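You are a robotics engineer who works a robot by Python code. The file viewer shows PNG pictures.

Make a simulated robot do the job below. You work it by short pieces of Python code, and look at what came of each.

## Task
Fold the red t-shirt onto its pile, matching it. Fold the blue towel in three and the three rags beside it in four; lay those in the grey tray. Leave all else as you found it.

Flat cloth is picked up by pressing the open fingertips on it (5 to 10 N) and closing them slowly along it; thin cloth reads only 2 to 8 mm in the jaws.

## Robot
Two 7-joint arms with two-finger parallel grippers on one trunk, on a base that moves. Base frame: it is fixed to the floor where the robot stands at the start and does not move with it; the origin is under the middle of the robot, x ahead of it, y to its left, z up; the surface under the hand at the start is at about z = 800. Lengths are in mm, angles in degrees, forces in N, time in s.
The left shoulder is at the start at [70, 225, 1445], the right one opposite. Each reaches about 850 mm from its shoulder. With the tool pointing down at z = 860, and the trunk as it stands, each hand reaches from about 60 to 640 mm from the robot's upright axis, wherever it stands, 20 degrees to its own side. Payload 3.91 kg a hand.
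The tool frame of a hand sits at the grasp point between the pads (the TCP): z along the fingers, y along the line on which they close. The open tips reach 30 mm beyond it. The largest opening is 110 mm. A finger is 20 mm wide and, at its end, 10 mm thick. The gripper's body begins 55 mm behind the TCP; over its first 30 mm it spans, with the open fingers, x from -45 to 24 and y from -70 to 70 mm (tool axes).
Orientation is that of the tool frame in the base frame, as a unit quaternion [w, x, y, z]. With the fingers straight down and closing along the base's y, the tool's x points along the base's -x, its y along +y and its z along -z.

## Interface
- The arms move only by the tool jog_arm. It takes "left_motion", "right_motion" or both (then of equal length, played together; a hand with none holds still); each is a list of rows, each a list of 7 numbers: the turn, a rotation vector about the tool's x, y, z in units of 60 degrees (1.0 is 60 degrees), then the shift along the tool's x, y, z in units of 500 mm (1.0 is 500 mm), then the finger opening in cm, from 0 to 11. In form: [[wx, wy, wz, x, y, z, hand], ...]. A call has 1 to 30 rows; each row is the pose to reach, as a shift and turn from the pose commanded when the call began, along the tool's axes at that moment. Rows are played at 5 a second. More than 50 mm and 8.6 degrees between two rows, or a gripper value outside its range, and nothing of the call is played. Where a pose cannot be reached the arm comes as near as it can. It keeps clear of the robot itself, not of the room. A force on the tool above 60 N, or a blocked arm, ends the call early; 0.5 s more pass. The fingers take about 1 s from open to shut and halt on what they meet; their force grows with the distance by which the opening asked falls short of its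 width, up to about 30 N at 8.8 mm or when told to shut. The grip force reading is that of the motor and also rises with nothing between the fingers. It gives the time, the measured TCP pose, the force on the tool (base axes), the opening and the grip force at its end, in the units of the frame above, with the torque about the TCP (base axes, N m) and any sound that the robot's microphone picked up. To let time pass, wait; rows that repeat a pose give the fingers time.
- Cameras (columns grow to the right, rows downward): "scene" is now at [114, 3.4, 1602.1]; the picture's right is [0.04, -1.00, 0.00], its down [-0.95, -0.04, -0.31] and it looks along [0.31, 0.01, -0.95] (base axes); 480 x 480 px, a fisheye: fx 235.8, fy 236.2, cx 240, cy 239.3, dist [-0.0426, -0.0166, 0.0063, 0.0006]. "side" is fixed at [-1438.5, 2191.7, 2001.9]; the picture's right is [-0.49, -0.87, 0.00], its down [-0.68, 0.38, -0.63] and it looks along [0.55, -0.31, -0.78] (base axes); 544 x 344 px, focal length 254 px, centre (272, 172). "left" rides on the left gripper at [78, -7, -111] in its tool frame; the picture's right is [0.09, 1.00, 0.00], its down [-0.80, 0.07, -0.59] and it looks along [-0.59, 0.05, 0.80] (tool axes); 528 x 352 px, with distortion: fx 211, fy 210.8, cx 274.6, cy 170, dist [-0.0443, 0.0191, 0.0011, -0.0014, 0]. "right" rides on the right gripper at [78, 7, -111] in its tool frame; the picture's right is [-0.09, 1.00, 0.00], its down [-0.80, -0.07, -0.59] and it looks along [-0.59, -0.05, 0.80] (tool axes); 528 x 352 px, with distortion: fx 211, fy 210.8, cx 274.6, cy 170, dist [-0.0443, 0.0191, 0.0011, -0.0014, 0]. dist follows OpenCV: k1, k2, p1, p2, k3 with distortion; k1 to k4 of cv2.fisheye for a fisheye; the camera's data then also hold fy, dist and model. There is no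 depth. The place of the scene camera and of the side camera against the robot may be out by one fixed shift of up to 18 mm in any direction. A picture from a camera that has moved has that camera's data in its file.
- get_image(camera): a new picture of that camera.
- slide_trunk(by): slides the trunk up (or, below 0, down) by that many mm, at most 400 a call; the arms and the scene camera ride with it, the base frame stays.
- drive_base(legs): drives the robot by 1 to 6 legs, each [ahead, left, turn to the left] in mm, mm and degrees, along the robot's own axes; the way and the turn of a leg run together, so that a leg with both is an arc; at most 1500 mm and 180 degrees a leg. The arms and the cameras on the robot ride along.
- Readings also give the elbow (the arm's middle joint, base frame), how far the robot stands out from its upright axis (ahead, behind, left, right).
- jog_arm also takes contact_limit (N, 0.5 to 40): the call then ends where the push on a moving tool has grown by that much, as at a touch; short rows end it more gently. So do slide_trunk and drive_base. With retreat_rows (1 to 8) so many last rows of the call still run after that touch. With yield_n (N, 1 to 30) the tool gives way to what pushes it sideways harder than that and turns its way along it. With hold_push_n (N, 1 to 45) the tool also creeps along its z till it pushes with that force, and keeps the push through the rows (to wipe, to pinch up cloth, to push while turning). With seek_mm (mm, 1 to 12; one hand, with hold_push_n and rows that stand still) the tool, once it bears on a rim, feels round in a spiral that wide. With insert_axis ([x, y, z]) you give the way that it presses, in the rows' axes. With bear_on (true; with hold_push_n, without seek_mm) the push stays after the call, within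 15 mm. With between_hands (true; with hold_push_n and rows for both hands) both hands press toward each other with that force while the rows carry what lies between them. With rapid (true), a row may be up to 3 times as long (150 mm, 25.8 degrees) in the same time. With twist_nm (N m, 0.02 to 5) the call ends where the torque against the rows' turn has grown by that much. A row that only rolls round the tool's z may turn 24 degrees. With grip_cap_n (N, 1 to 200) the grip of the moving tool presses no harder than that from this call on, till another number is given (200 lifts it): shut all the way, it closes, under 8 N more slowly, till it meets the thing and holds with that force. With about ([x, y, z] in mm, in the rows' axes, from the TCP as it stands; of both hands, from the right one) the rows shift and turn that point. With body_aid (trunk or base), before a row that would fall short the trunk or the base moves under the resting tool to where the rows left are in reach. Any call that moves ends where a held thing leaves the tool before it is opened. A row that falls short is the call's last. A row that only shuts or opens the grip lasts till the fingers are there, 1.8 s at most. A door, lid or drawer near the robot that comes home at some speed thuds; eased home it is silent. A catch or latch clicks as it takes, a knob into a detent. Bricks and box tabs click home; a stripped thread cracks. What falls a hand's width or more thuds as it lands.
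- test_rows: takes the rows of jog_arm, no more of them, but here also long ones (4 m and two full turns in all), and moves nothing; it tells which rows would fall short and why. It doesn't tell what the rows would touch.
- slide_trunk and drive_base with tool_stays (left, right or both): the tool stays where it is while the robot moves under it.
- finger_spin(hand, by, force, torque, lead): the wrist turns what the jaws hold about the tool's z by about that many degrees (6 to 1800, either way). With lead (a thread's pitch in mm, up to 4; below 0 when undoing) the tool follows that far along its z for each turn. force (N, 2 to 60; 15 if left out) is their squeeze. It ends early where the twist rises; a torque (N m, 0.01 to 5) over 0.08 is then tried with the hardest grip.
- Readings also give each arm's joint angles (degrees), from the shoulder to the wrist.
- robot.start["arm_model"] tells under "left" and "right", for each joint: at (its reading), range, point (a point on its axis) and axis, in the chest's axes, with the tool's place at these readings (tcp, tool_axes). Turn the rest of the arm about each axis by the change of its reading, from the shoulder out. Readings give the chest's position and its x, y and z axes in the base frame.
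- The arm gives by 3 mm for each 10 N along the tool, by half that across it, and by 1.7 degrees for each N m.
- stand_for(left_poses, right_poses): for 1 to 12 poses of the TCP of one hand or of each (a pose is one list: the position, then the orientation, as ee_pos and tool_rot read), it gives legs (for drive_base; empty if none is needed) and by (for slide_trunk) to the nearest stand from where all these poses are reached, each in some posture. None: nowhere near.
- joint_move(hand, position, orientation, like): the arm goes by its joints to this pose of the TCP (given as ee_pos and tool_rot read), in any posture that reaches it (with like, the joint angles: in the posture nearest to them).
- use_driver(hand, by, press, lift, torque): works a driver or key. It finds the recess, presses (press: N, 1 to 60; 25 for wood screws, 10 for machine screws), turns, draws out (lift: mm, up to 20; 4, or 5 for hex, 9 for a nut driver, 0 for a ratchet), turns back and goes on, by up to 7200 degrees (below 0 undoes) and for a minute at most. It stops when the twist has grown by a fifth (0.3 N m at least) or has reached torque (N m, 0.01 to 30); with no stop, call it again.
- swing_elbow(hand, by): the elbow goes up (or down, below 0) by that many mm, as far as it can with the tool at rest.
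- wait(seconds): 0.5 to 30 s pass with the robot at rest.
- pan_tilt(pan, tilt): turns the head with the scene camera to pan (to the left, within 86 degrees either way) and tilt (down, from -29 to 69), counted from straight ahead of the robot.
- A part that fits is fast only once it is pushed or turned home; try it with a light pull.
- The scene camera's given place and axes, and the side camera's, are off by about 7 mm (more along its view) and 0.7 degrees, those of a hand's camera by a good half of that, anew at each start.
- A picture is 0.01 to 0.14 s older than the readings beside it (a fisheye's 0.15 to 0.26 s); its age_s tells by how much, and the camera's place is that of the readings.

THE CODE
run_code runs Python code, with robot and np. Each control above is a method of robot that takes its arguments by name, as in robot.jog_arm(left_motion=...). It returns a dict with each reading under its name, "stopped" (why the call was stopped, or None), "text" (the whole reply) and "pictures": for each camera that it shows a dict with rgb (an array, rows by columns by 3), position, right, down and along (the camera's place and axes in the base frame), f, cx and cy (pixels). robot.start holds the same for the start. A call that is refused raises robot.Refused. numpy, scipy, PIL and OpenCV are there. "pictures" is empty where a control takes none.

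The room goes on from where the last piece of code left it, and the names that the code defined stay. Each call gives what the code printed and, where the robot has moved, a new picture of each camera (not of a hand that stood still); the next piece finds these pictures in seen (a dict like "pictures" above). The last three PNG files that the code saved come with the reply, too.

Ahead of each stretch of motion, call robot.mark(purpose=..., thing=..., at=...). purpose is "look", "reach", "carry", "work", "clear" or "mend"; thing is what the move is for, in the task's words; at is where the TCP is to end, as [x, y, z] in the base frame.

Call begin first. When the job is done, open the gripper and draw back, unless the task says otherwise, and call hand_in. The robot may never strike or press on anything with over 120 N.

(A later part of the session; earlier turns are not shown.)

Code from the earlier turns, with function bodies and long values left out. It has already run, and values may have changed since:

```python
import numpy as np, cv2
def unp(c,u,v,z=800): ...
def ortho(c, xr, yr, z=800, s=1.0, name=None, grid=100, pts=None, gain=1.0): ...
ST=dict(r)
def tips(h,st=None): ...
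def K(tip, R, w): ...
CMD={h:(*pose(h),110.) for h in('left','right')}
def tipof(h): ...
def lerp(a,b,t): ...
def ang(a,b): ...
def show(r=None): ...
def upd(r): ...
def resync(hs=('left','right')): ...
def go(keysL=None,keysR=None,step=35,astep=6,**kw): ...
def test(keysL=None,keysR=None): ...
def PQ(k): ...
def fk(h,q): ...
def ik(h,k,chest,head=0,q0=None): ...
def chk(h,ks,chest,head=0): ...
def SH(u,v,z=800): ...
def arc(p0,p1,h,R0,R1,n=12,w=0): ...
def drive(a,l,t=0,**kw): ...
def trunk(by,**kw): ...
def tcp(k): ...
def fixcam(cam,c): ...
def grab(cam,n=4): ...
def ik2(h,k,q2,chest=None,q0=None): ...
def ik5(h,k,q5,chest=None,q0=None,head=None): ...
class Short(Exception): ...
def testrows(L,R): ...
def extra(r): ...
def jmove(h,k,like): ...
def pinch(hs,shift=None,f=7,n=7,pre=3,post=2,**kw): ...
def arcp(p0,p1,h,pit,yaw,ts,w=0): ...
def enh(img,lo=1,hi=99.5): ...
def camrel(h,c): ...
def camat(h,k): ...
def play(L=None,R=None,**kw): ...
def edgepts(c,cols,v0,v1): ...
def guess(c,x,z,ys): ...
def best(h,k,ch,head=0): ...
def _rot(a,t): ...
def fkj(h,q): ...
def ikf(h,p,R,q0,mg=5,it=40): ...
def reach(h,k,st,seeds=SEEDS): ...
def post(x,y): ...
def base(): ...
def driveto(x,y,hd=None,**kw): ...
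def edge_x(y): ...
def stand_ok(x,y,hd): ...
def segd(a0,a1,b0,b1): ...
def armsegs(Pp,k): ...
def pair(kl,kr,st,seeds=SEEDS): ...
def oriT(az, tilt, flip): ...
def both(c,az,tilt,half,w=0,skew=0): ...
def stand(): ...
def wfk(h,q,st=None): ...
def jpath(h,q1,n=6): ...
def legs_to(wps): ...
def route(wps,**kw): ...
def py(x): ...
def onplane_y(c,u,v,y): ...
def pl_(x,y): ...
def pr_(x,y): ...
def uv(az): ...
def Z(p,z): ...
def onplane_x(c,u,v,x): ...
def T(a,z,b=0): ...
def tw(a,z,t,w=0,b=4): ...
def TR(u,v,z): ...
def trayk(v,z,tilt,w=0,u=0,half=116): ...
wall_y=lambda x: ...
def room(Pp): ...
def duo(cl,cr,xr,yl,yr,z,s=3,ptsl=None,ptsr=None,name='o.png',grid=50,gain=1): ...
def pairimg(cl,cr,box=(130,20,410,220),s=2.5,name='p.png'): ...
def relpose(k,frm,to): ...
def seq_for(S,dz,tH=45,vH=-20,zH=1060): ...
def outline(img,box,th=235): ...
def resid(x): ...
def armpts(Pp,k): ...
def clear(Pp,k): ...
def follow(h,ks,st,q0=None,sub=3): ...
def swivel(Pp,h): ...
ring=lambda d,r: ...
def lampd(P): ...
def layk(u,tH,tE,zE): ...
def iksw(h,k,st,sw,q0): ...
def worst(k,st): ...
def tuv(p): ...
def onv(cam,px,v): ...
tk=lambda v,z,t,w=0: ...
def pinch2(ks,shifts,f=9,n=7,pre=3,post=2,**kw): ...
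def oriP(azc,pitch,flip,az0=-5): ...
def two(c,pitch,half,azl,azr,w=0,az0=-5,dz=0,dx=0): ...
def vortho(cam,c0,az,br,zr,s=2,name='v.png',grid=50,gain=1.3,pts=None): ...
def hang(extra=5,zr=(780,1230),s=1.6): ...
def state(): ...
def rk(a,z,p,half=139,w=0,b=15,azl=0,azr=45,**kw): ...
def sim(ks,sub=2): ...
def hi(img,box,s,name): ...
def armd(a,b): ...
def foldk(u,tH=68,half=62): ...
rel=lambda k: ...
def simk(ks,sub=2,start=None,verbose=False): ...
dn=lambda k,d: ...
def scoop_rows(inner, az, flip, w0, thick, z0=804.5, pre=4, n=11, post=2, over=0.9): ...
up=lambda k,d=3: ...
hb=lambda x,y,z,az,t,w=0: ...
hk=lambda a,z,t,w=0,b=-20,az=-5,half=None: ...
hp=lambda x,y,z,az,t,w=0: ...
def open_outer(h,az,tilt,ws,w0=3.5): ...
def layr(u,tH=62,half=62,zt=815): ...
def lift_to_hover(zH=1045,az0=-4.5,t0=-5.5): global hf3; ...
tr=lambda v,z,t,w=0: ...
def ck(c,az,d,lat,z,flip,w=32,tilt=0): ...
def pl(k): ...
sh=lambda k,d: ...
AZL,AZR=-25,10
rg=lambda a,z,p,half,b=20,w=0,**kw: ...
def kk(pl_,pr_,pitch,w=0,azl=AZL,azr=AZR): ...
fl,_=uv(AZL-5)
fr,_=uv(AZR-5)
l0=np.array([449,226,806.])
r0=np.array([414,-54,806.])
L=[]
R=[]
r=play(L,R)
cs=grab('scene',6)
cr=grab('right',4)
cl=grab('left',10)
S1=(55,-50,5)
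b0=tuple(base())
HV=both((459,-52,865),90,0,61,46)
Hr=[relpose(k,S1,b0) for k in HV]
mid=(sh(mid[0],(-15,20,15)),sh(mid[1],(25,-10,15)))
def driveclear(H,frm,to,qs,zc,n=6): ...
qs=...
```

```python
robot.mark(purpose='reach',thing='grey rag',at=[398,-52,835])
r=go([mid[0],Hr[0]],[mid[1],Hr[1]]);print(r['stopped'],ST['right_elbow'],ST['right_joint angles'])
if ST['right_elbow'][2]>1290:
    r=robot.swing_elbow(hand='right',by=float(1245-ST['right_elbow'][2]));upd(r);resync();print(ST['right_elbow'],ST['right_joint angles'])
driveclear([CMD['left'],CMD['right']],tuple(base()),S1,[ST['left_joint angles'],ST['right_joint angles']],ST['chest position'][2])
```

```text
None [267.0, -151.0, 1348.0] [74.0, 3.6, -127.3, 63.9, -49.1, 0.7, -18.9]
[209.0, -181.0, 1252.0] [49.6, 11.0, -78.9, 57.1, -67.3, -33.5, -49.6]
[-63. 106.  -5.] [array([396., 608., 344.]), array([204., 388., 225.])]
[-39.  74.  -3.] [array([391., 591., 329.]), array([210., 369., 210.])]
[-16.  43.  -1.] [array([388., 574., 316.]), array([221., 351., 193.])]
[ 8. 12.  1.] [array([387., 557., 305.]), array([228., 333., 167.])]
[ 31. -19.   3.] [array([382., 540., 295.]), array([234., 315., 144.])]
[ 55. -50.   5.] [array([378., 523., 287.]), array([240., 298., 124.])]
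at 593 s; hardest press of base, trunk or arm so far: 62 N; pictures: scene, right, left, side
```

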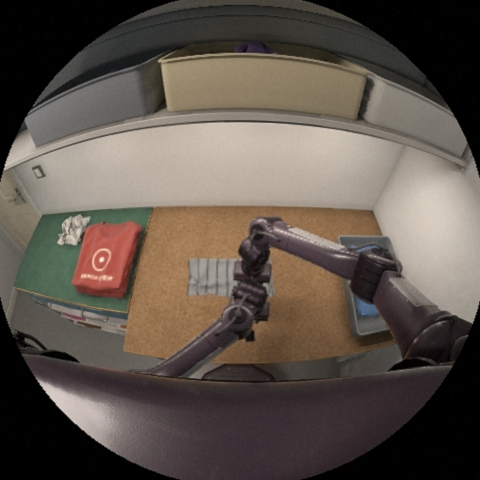

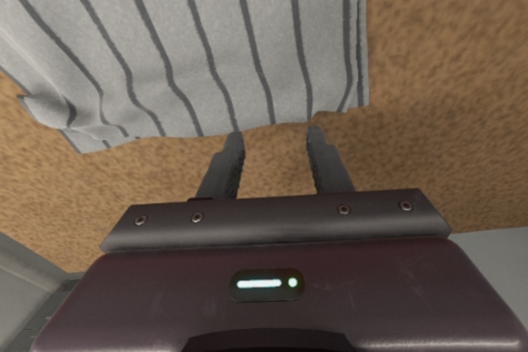

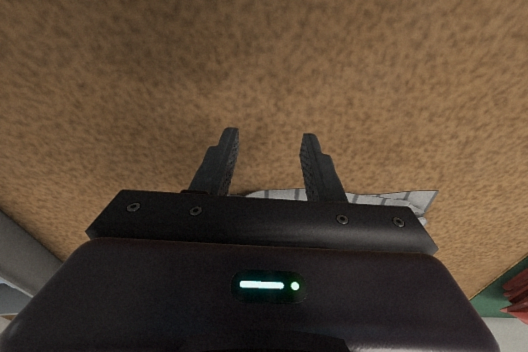

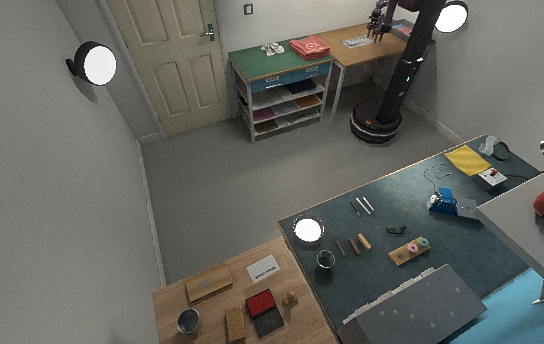

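```python
driveto(*S1);print(base(),tipof('left'),tipof('right'))
cl=grab('left',6);cr=grab('right',6);cs=grab('scene',4)
duo(cl,cr,(350,590),(-110,50),(-110,50),z=801.5,s=4,gain=1.3,grid=20,ptsl=tips('left'),ptsr=tips('right'))
```

```text
(54.9, -51.5, np.float64(5.186647890583504)) [398.7 -51.4 863.9] [520.30012   -51.4199994 864.10024  ]
at 595 s; hardest press of base, trunk or arm so far: 62 N; pictures: scene, right, left, side, o.png
```

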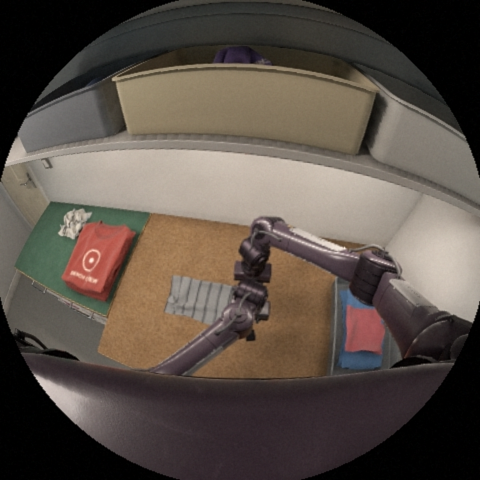

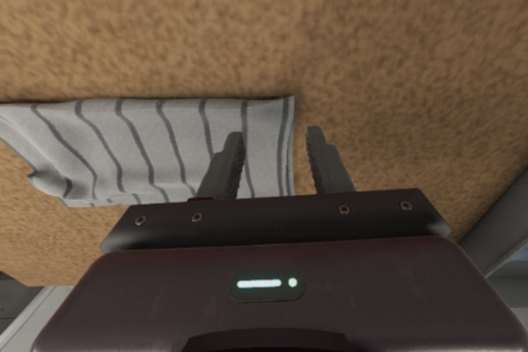

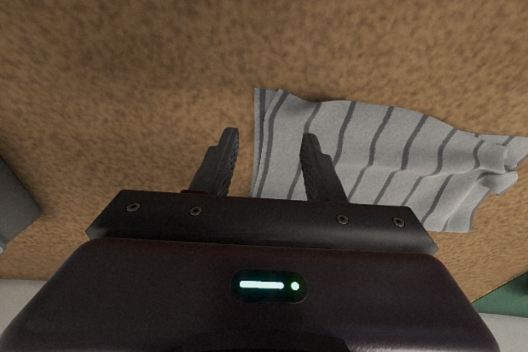

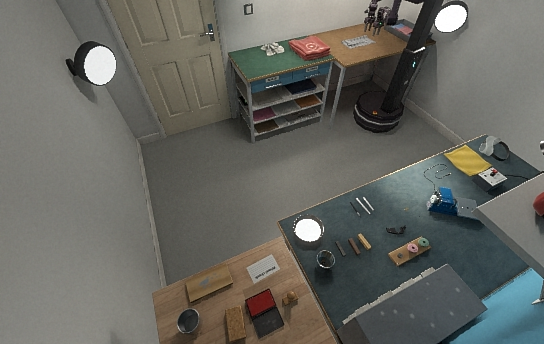

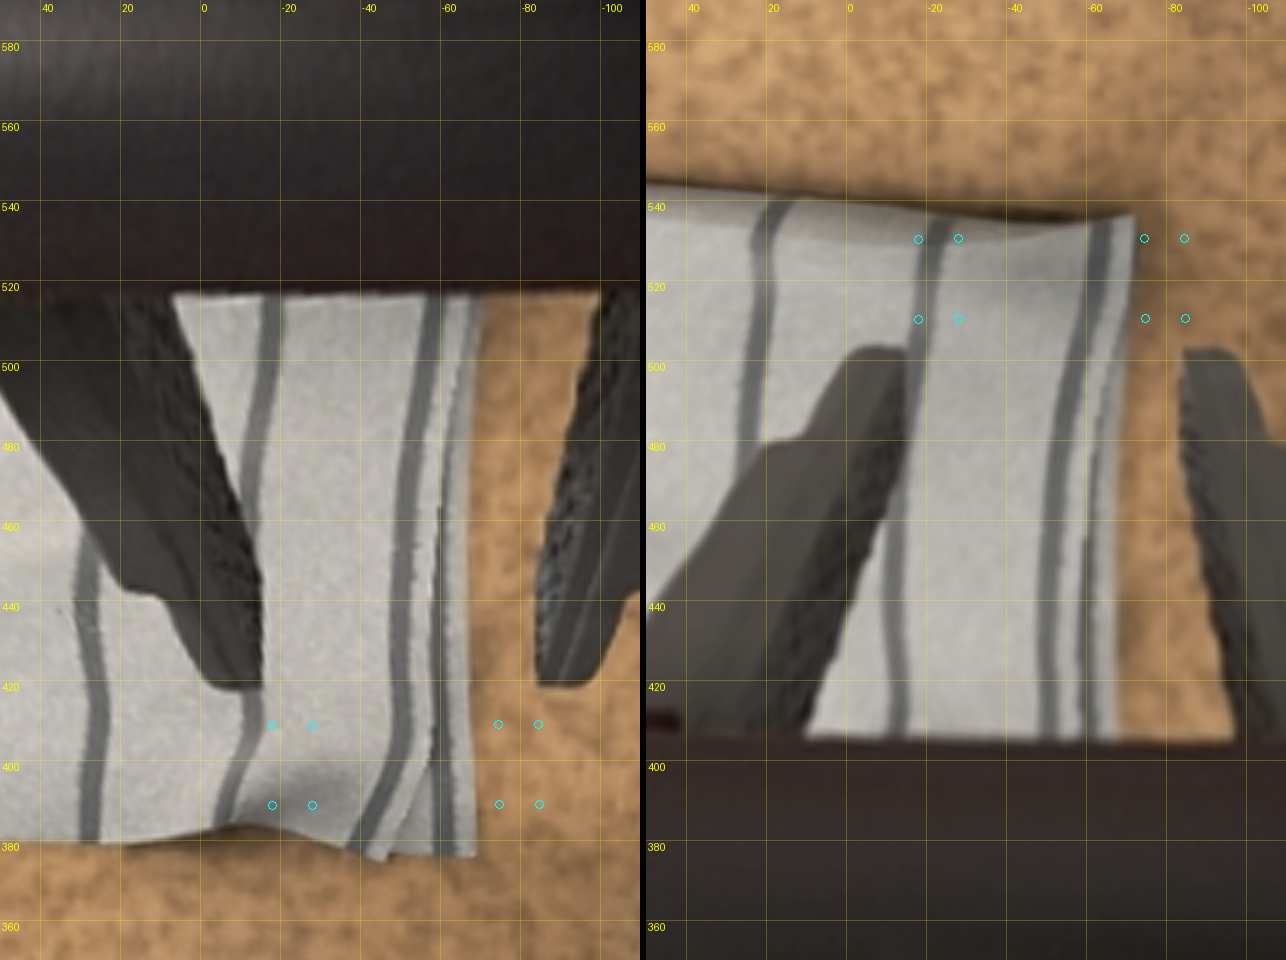

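```python
def scoop2(inner,az,flip,w0,thick,z0=804.0,pre=4,n=10,post=2,over=0.4,s0=0.3,s1=0.7):
    f,_=uv(az);out=[]
    for w in [w0]*pre+list(np.linspace(w0,0,n+1)[1:])+[0]*post:
        s=1-w/w0;h=thick+over*np.clip((s-s0)/(s1-s0),0,1);th=min(np.degrees(np.arcsin(h/(w+10))),5.0)
        cdir=f*np.cos(np.radians(th))+np.array([0,0,np.sin(np.radians(th))])
        pin=np.array([inner[0],inner[1],z0-thick+(w+10)*np.sin(np.radians(th))]);out.append(K(pin-cdir*w/2,oriT(az,th,flip),w))
    return out
L=scoop2((397,-28),90,-1,46,1.2);R=scoop2((515,-30),90,1,46,1.2)
simk([(up(L[0],3),up(R[0],3)),(L[-1],R[-1])])
r=go([up(L[0],2.5)],[up(R[0],2.5)],step=25);print(r['stopped'],[np.array(tips(h))[:,2].round(1) for h in('left','right')])
cl=grab('left',4);cr=grab('right',4);pairimg(cl,cr,box=(180,60,380,200),s=3.5)
```

```text
every row is in reach
left err 0.1 clear [377. 520. 287.] q4 70 end [  1.  -3. -45.  70.  20. -76.  21.] [ 125.  150. 1144.]
right err 0.2 clear [236. 298. 124.] q4 43 end [ 46.   5. -82.  43. -53. -26. -61.] [ 359. -258. 1235.]
arms 117
None [array([805.9, 805.7, 806.8, 807. , 805.8, 805.6, 806.7, 806.9]), array([807.2, 807.4, 806.3, 806.1, 807.2, 807.4, 806.2, 806. ])]
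at 596 s; hardest press of base, trunk or arm so far: 62 N; pictures: scene, right, left, side, p.png
```

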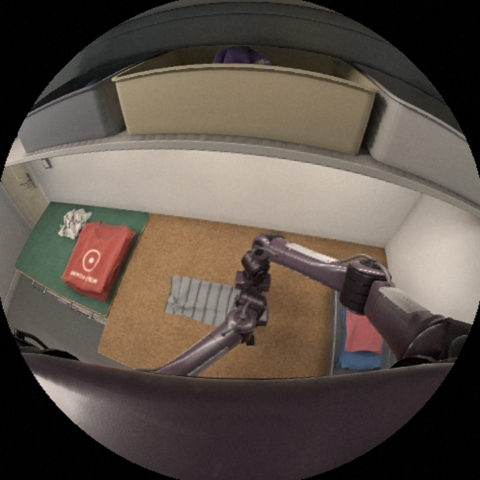

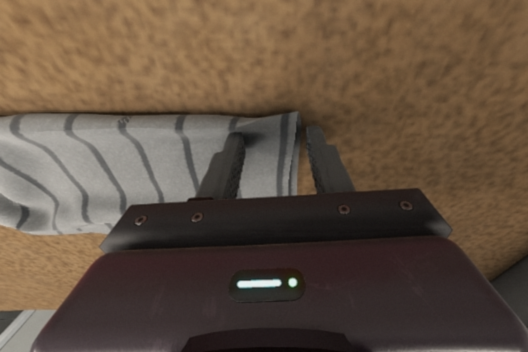

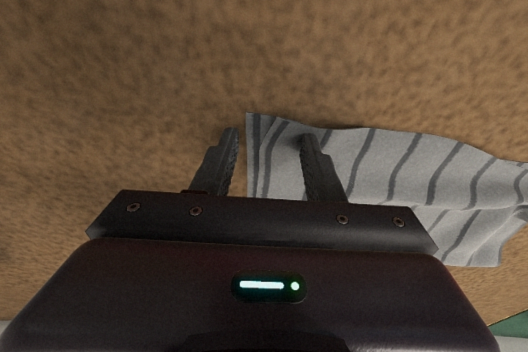

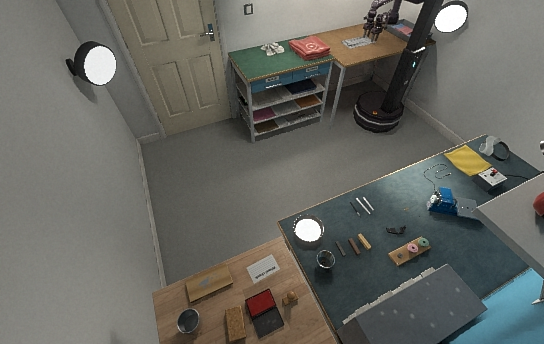

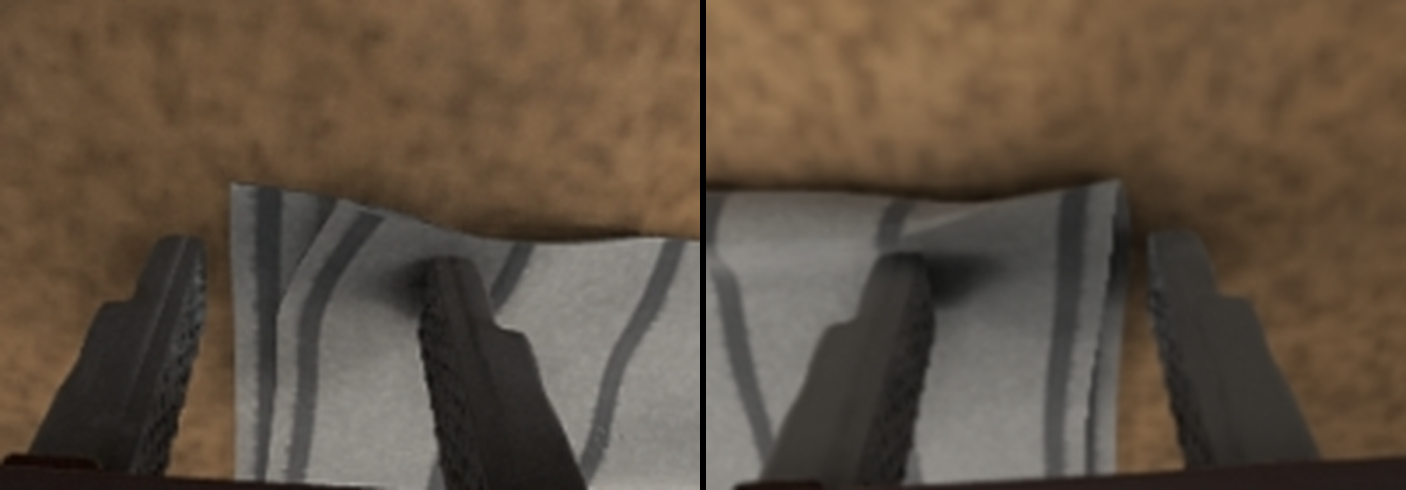

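```python
robot.mark(purpose='work',thing='grey rag',at=[397,-28,832])
r=play(L,R,hold_push_n=14,grip_cap_n=25);print(r['stopped'],tipof('left'),tipof('right'),ST['left_width'],ST['right_width'],ST['left_ft_force'],ST['right_ft_force'])
cl=grab('left',6);cr=grab('right',6);pairimg(cl,cr,box=(180,60,380,200),s=3.5)
```

```text
None [400.04689184 -34.56200089 802.09226179] [514.66247456 -33.6819933  801.80592468] 3.0 4.6 [-0.3, -7.2, 12.9] [-3.4, -4.1, 13.8]
at 600 s; hardest press of base, trunk or arm so far: 62 N; pictures: scene, right, left, side, p.png
```

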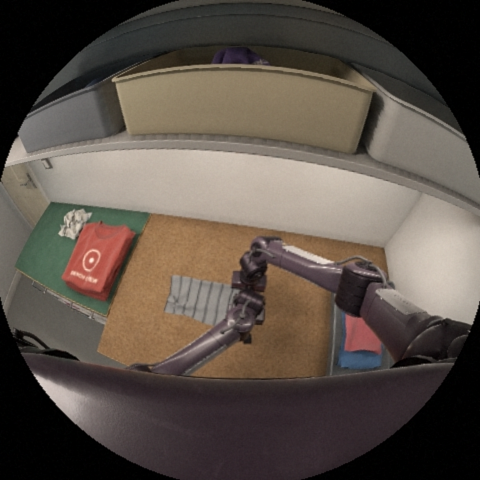

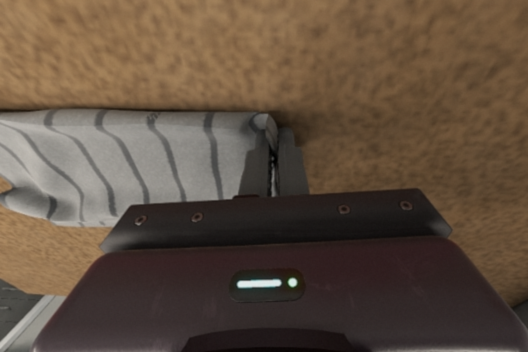

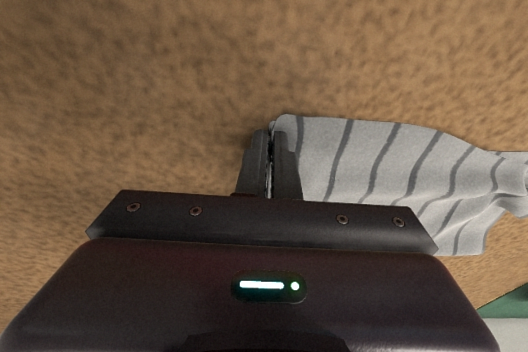

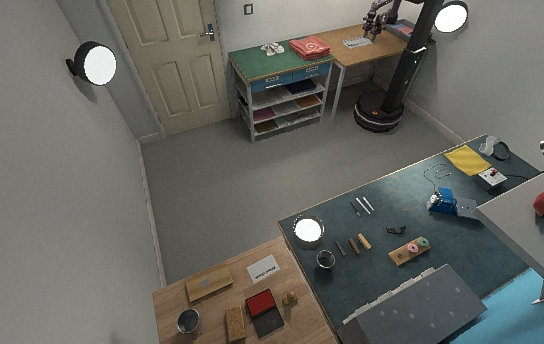

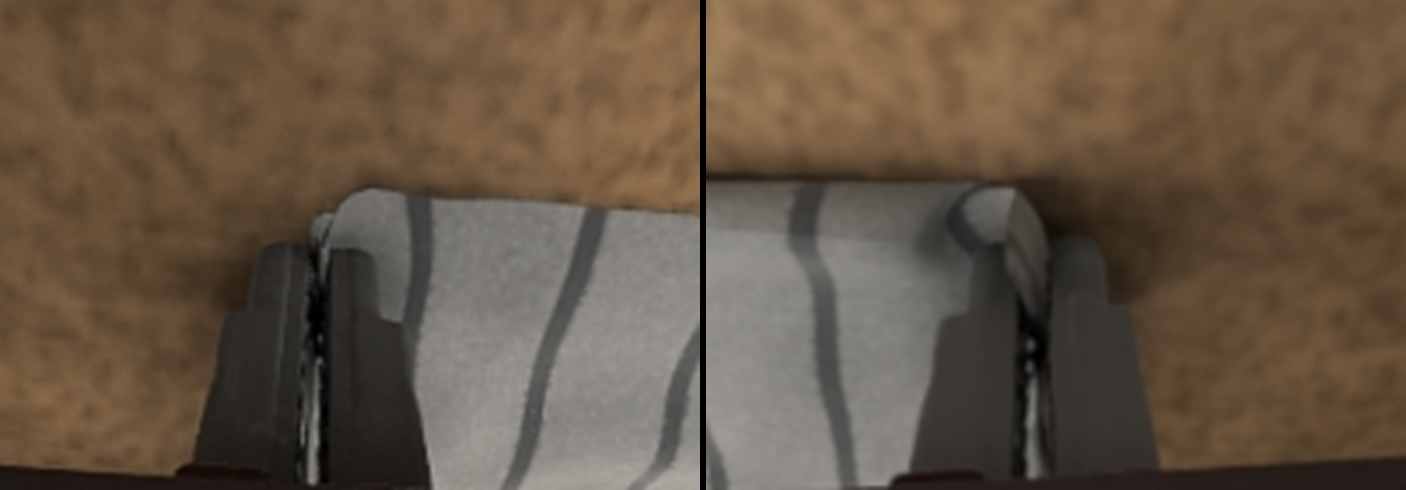

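```python
hf2=57.5
ks=[hb(457,-30,830,90,6),hb(468,-10,885,82,10),hb(500,0,965,55,25),hb(535,0,1050,25,45)]
simk(ks,verbose=True)
```

```text
every row is in reach
left err 0.2 clear [379. 530. 188.] q4 68 end [ 42.  31. -85. 111.   1. -94.   9.] [ 263.  329. 1244.]
     [  2.  -4. -44.  68.  19. -75.  20.] [ 126.  143. 1145.] [381. 530. 348.]
     [  3.  -2. -48.  74.  22. -81.  21.] [ 127.  156. 1144.] [379. 532. 321.]
     [  6.   6. -52.  86.  21. -92.  17.] [ 140.  194. 1146.] [399. 553. 269.]
     [  20.   17.  -66.   98.   13. -101.   10.] [ 200.  255. 1171.] [410. 550. 211.]
     [ 42.  31. -85. 111.   1. -94.   9.] [ 263.  329. 1244.] [418. 577. 188.]
right err 0.4 clear [142. 127. 133.] q4 41 end [ 31.  42. -65. 113. -16. -56. -18.] [ 281. -447. 1245.]
     [ 46.   5. -82.  41. -53. -25. -61.] [ 355. -256. 1236.] [234. 301. 150.]
     [ 47.   8. -80.  50. -57. -27. -57.] [ 360. -276. 1241.] [233. 301. 142.]
     [ 48.  14. -74.  62. -62. -30. -46.] [ 364. -304. 1247.] [229. 276. 133.]
     [ 40.  30. -63.  89. -54. -36. -23.] [ 328. -390. 1242.] [185. 188. 147.]
     [ 31.  42. -65. 113. -16. -56. -18.] [ 281. -447. 1245.] [142. 127. 159.]
arms 111
at 600 s; hardest press of base, trunk or arm so far: 62 N; pictures: scene, side
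```

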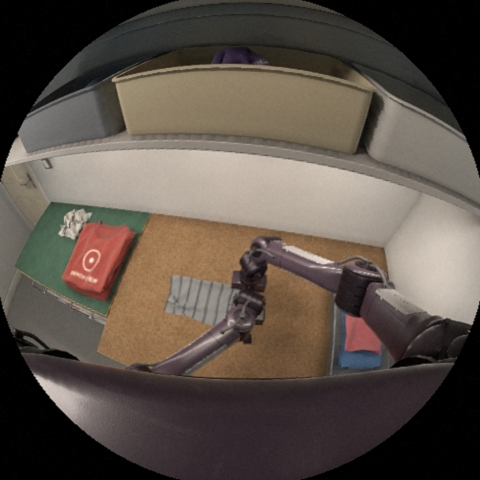

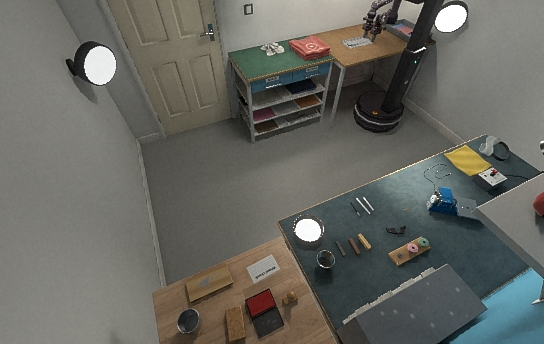

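```python
r=go([k[0] for k in ks],[k[1] for k in ks],step=28);print(r['stopped'],tipof('left'),tipof('right'),ST['left_width'],ST['right_width'],ST['right_elbow'])
driveclear([CMD['left'],CMD['right']],tuple(base()),(-70,90,-5),[ST['left_joint angles'],ST['right_joint angles']],ST['chest position'][2])
```

```text
left off by [-2.   4.6 -7.3] 0.8
left tip [ 508.5   57.  1042.6] z [ 0.63  0.31 -0.71] w 3.0 gf 29.8 F [-1.9, -0.3, -0.9] el [257.0, 329.0, 1234.0] q [39, 30, -80, 111, -15, -95, 21]
right tip [ 560.3  -49.5 1044.8] z [ 0.64  0.3  -0.71] w 3.0 gf 20.1 F [-0.5, 3.4, -0.3] el [280.0, -445.0, 1244.0] q [30, 42, -66, 114, -14, -56, -19]
t 604.5 base [46.8, -52.1, 5.3] chest [53.8, -50.6, 1441.5]
Traceback (most recent call last):
  File "code212", line 1, in <module>
    r=go([k[0] for k in ks],[k[1] for k in ks],step=28);print(r['stopped'],tipof('left'),tipof('right'),ST['left_width'],ST['right_width'],ST['right_elbow'])
  File "code7", line 68, in go
    L,R=path(keysL,keysR,step,astep);return play(L,R,**kw)
                                            ~~~~^^^^^^^^^^
  File "code32", line 5, in play
    r=_play(L,R,**kw)
  File "code15", line 28, in play
    if 'out of reach' in r['text'] or 'leant' in r['text'] or bad: show();raise Short('fell short')
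                                                                          ^^^^^^^^^^^^^^^^^^^^^^^^^
Short: fell short
at 605 s; hardest press of base, trunk or arm so far: 62 N; pictures: scene, right, left, side
```

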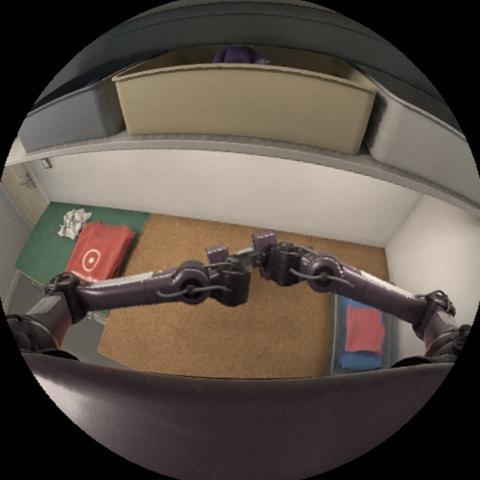

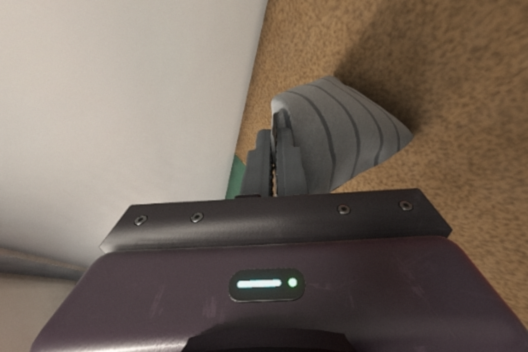

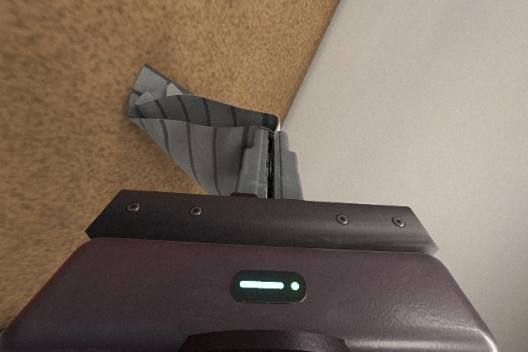

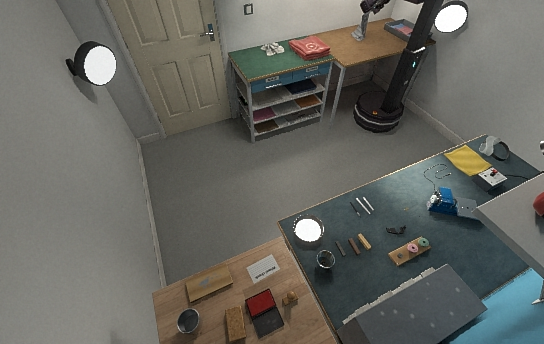

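```python
resync()
driveclear([CMD['left'],CMD['right']],tuple(base()),(-70,90,-5),[ST['left_joint angles'],ST['right_joint angles']],ST['chest position'][2])
```

```text
[ 54. -51.   5.] [array([419., 580., 194.]), array([142., 129., 164.])]
[ 29. -22.   3.] [array([417., 595., 208.]), array([108., 146., 178.])]
[4. 6. 1.] [array([417., 609., 224.]), array([ 77., 163., 192.])]
[-20.  34.  -1.] [array([419., 624., 241.]), array([ 55., 181., 208.])]
[-45.  62.  -3.] [array([422., 639., 257.]), array([ 43., 199., 227.])]
[-70.  90.  -5.] [array([427., 653., 270.]), array([ 32., 218., 248.])]
at 605 s; hardest press of base, trunk or arm so far: 62 N; pictures: none, as the robot has not moved
```

```python
driveclear([CMD['left'],CMD['right']],tuple(base()),(-70,130,-5),[ST['left_joint angles'],ST['right_joint angles']],ST['chest position'][2])
robot.mark(purpose='work',thing='grey rag',at=[440,90,1130])
driveto(-70,130,-5);print(base(),tipof('left'),tipof('right'))
BB=20
hg=lambda a,z,t,w=0,b=None,az=-5,half=None:hk(a,z,t,w,b=BB if b is None else b,az=az,half=half)
ks=[hg(165,1090,55,az=3),hg(165,1115,60)]
ks2=[hg(125,1104,60),hg(105,1094,60),hg(135,1079,60),hg(200,1060,56),hg(258,1020,50),hg(310,962,44),hg(360,895,38)]
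simk(ks+ks2,verbose=True)
```

```text
[ 54. -51.   5.] [array([419., 580., 194.]), array([142., 129., 164.])]
[ 29. -14.   3.] [array([423., 603., 209.]), array([108., 154., 178.])]
[ 4. 22.  1.] [array([430., 625., 225.]), array([ 81., 179., 193.])]
[-20.  58.  -1.] [array([439., 648., 242.]), array([ 67., 205., 210.])]
[-45.  94.  -3.] [array([451., 671., 259.]), array([ 59., 231., 229.])]
[-70. 130.  -5.] [array([464., 693., 272.]), array([ 55., 258., 250.])]
(-71.0, 130.9, np.float64(-4.70368698867245)) [ 395.92960137  158.49361302 1042.84035199] [ 428.16707285   44.75036008 1045.179905  ]
every row is in reach
left err 0.4 clear [466. 696. 186.] q4 29 end [  61.   -1. -109.   29.  -23.  -21.   29.] [ 269.  304. 1290.]
     [ 39.  30. -80. 111. -15. -95.  21.] [ 196.  468. 1234.] [466. 696. 273.]
     [ 58.  34. -96. 115. -20. -87.  29.] [ 246.  483. 1305.] [489. 709. 237.]
     [  77.   35. -113.  120.  -19.  -81.   37.] [ 274.  485. 1377.] [514. 723. 205.]
     [  78.   33. -120.  124.  -17.  -86.   41.] [ 280.  475. 1380.] [500. 723. 198.]
     [  79.   30. -124.  125.  -16.  -89.   45.] [ 284.  464. 1380.] [493. 723. 193.]
     [  80.   28. -125.  119.  -16.  -84.   46.] [ 290.  455. 1386.] [501. 723. 186.]
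     [  77.   30. -117.  108.  -19.  -71.   41.] [ 284.  461. 1373.] [519. 723. 194.]
     [  73.   26. -111.   92.  -24.  -57.   39.] [ 286.  442. 1354.] [542. 723. 194.]
     [  69.   17. -110.   69.  -24.  -42.   36.] [ 288.  398. 1330.] [570. 722. 187.]
     [  61.   -1. -109.   29.  -23.  -21.   29.] [ 269.  304. 1290.] [605. 722. 206.]
right err 0.5 clear [ 56. 255. 167.] q4 33 end [ 49.   3. -72.  33. -13. -33. -11.] [ 207. -113. 1249.]
     [ 30.  42. -66. 113. -14. -55. -19.] [  87. -297. 1243.] [ 56. 260. 250.]
     [ 42.  43. -88. 117.  28. -65. -33.] [ 117. -300. 1268.] [ 84. 259. 229.]
     [  64.   31. -119.  115.   69.  -79.  -43.] [ 201. -257. 1318.] [187. 310. 222.]
     [  83.   21. -142.  120.   61.  -89.  -14.] [ 248. -220. 1393.] [280. 351. 169.]
     [  85.   22. -142.  124.   37.  -91.   10.] [ 249. -222. 1404.] [286. 348. 167.]
     [  80.   26. -137.  118.   36.  -85.    5.] [ 236. -239. 1381.] [257. 330. 180.]
     [  58.   36. -105.  108.   21.  -71.   -8.] [ 176. -276. 1303.] [153. 288. 245.]
     [ 46.  31. -82.  93.   1. -62.  -7.] [ 158. -252. 1257.] [128. 310. 238.]
     [ 44.  21. -75.  71.  -9. -51.  -7.] [ 174. -204. 1240.] [161. 360. 243.]
     [ 49.   3. -72.  33. -13. -33. -11.] [ 207. -113. 1249.] [251. 454. 240.]
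arms 114
at 608 s; hardest press of base, trunk or arm so far: 62 N; pictures: scene, right, left, side
```

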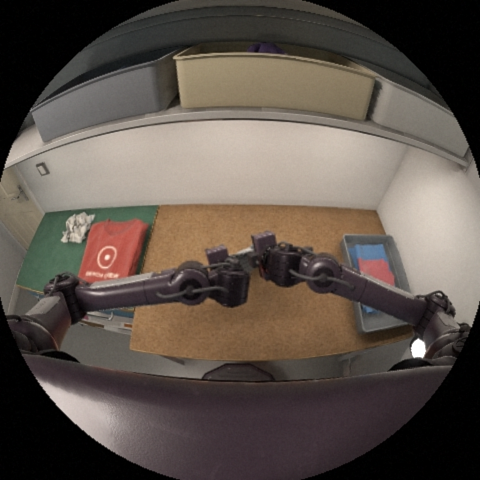

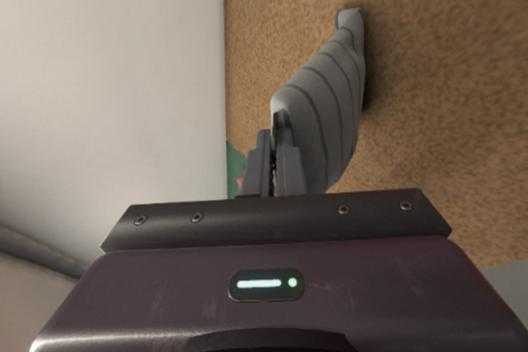

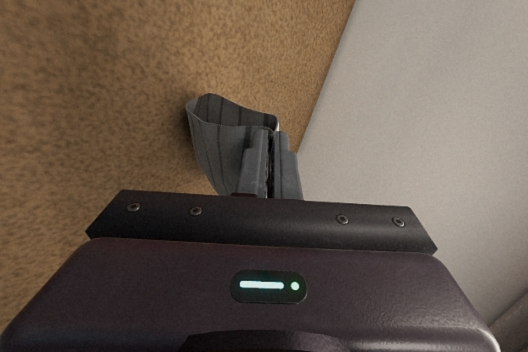

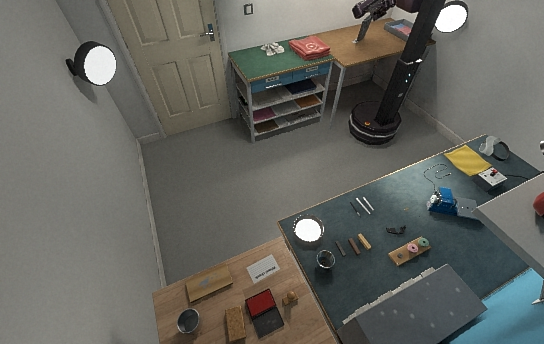

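```python
r=go([k[0] for k in ks],[k[1] for k in ks],step=22,astep=5);print(r['stopped'],tipof('left'),tipof('right'),ST['left_width'],ST['right_width'],ST['right_elbow']);state()
hang(zr=(760,1180))
cl=grab('left',4);cr=grab('right',4);pairimg(cl,cr,box=(80,20,460,220),s=2)
```

```text
None [ 436.08745065  145.41657194 1114.89758218] [ 425.50021652   30.40613831 1114.24956111] 3.0 3.0 [207.0, -257.0, 1330.0]
left clear [513. 722. 204.]
right clear [199. 310. 215.]
at 611 s; hardest press of base, trunk or arm so far: 62 N; pictures: scene, right, left, side, v.png, p.png
```

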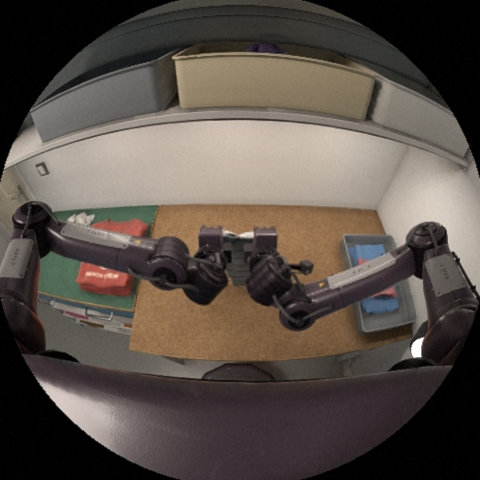

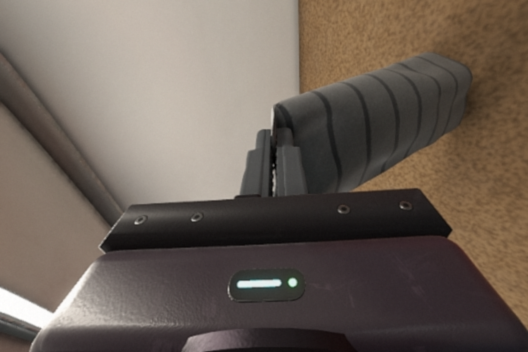

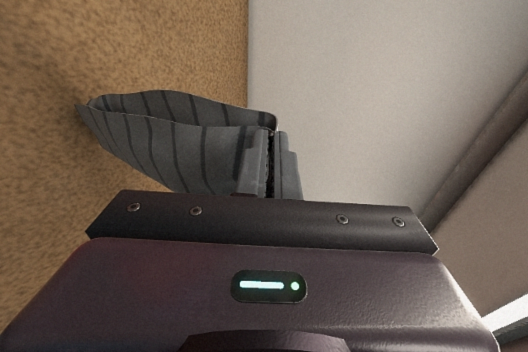

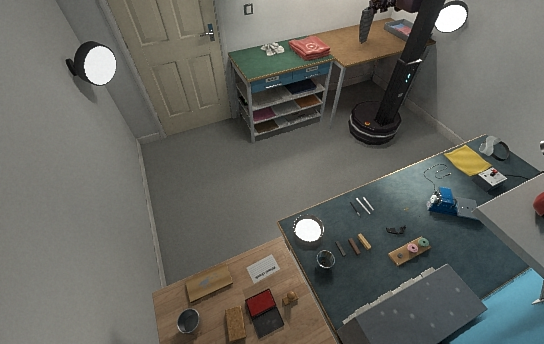

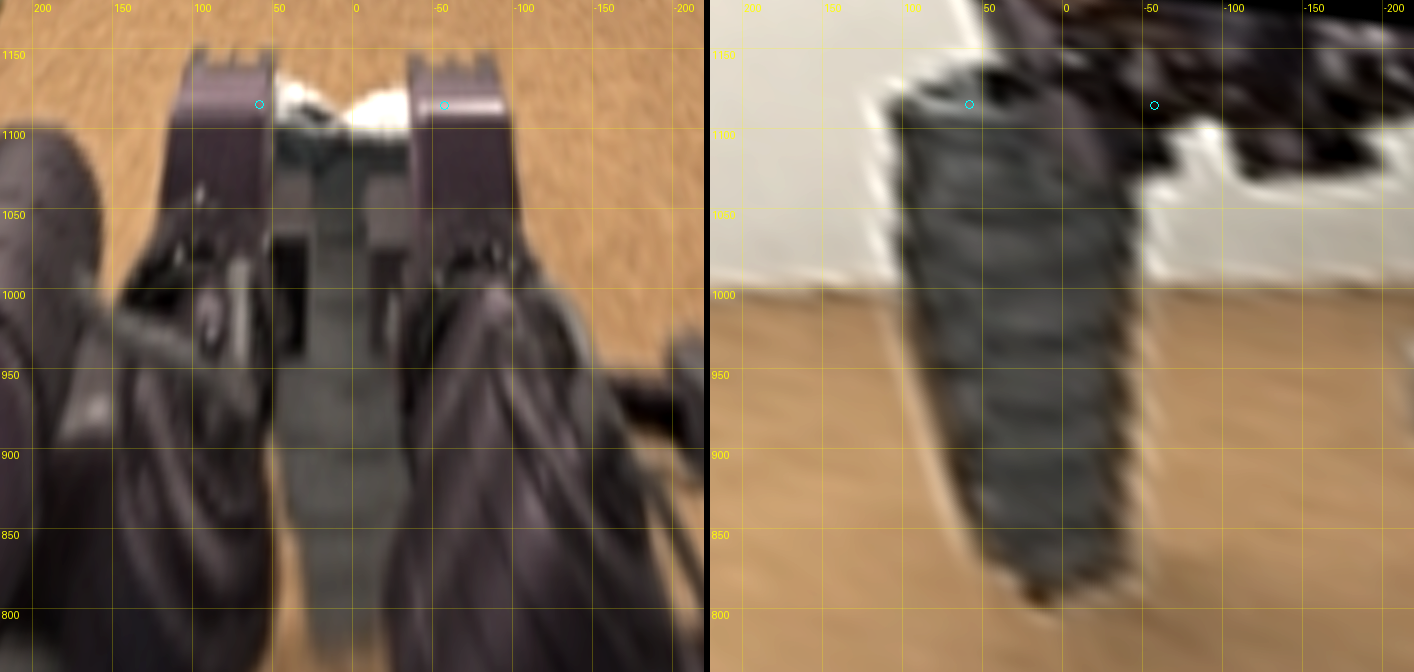

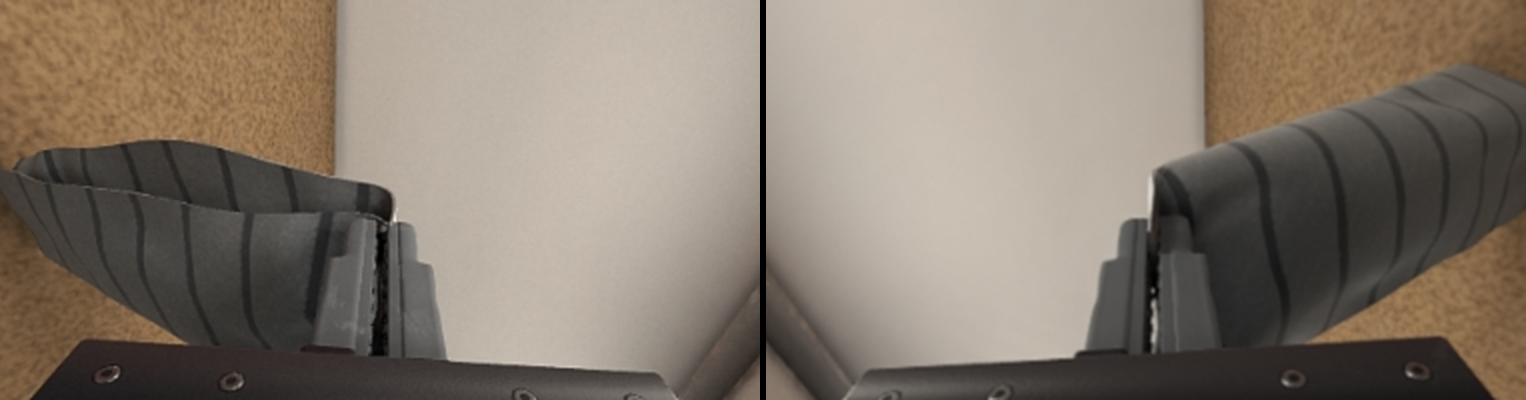

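```python
cl=grab('left',10);cr=grab('right',10);sd=grab('side',10);cs=grab('scene',6)
hi(cl['rgb'],(50,60,210,190),6,'a.png');hi(cr['rgb'],(350,30,510,160),6,'b.png');hi(sd['rgb'],(340,0,400,56),14,'c.png')
for c,u,v in [(cl,77,107),(cl,92,97),(cr,430,54),(cr,472,68),(cr,462,120)]:
    print(u,v,[unp(c,u,v,z).round() for z in (800,830)])
```

```text
77 107 [array([426.,  96., 800.]), array([418., 106., 830.])]
92 97 [array([449., 103., 800.]), array([439., 113., 830.])]
430 54 [array([490.,  10., 800.]), array([475.,   6., 830.])]
472 68 [array([433.,  27., 800.]), array([422.,  22., 830.])]
462 120 [array([423.,  98., 800.]), array([413.,  88., 830.])]
at 611 s; hardest press of base, trunk or arm so far: 62 N; pictures: a.png, b.png, c.png
```

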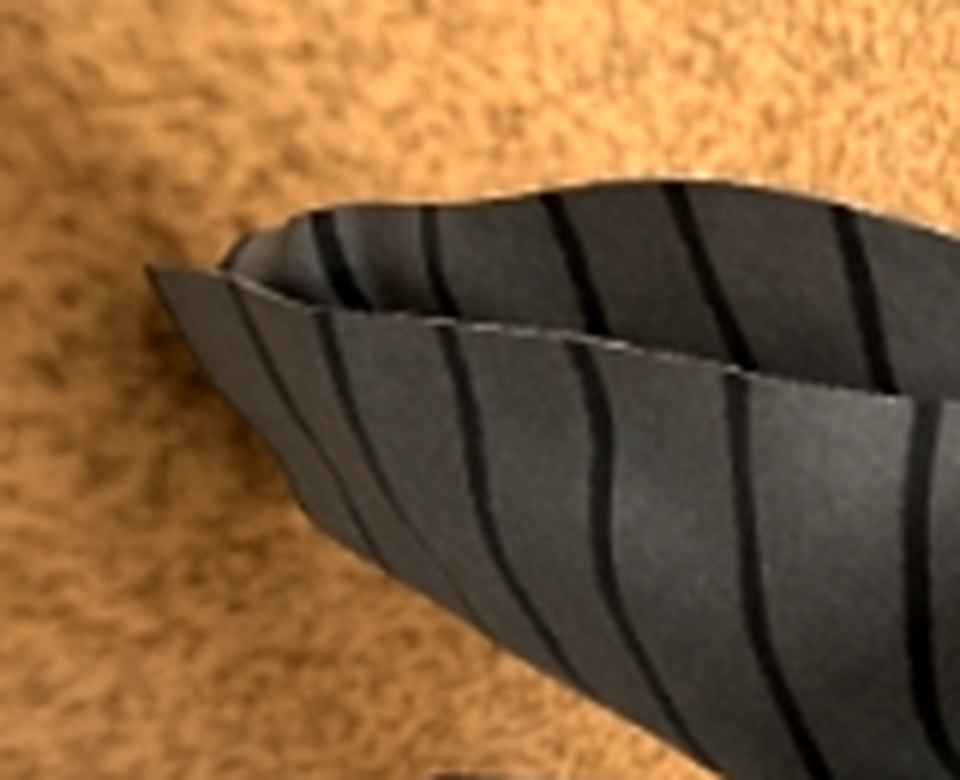

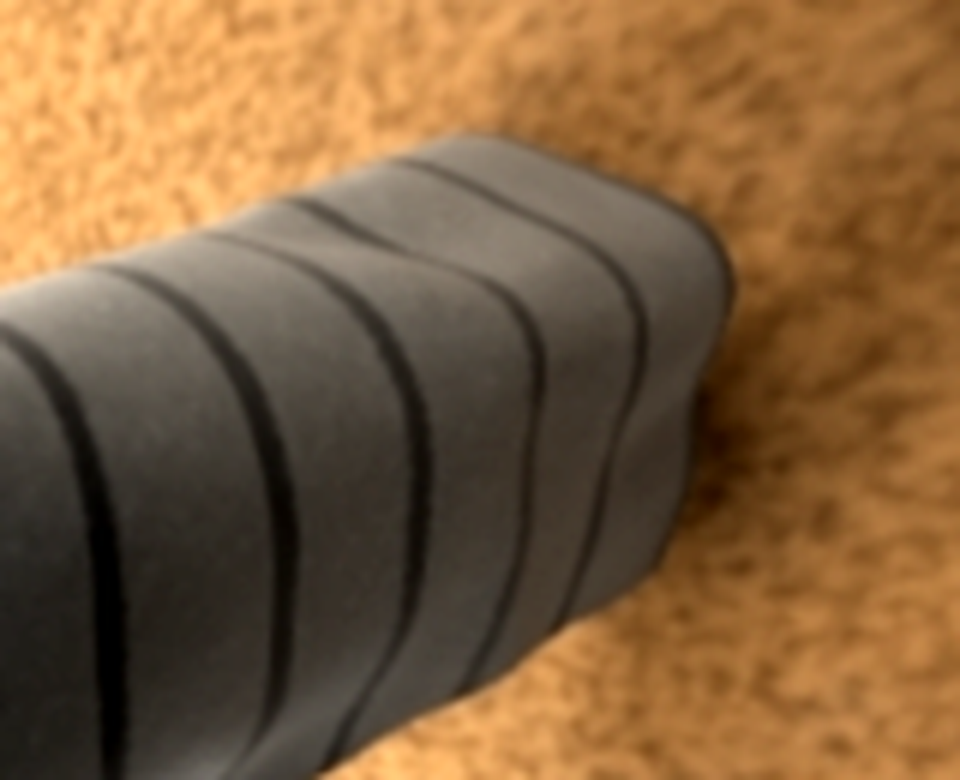

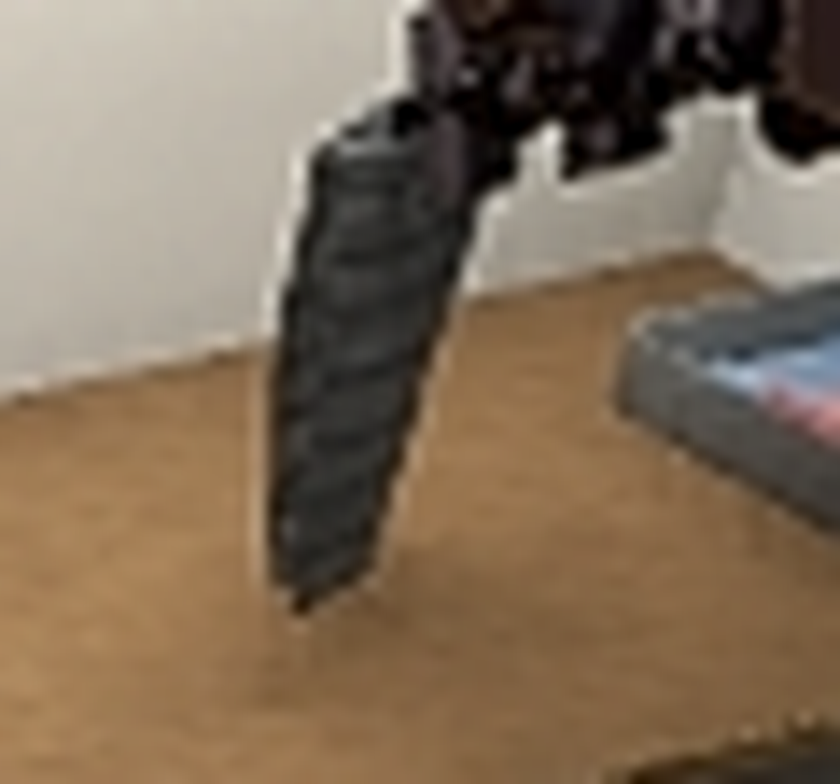

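```python
ks2=[hg(120,1106,60),hg(98,1092,60),hg(130,1074,60),hg(200,1052,56),hg(260,1012,50),hg(312,958,44),hg(358,895,38)]
print(testrows([k[0] for k in ks2],[k[1] for k in ks2]))
r=go([k[0] for k in ks2],[k[1] for k in ks2],step=20,astep=5);print(r['stopped'],tipof('left'),tipof('right'),ST['left_width'],ST['right_width']);state()
cs=grab('scene',6);cl=grab('left',4);cr=grab('right',4)
ortho(cs,(330,700),(-100,260),z=802,s=2.4,name='a.png',grid=50,gain=1.3)
duo(cl,cr,(350,660),(-40,220),(-40,220),z=802,s=2.6,gain=1.3,ptsl=[tipof('left')],ptsr=[tipof('right')])
```

```text
every row is in reach
None [626.92907983 129.35718376 895.48495879] [616.76585505  14.25915298 894.63561771] 3.0 3.0
left clear [603. 722. 200.]
right clear [237. 441. 243.]
at 616 s; hardest press of base, trunk or arm so far: 62 N; pictures: scene, right, left, side, a.png, o.png
```

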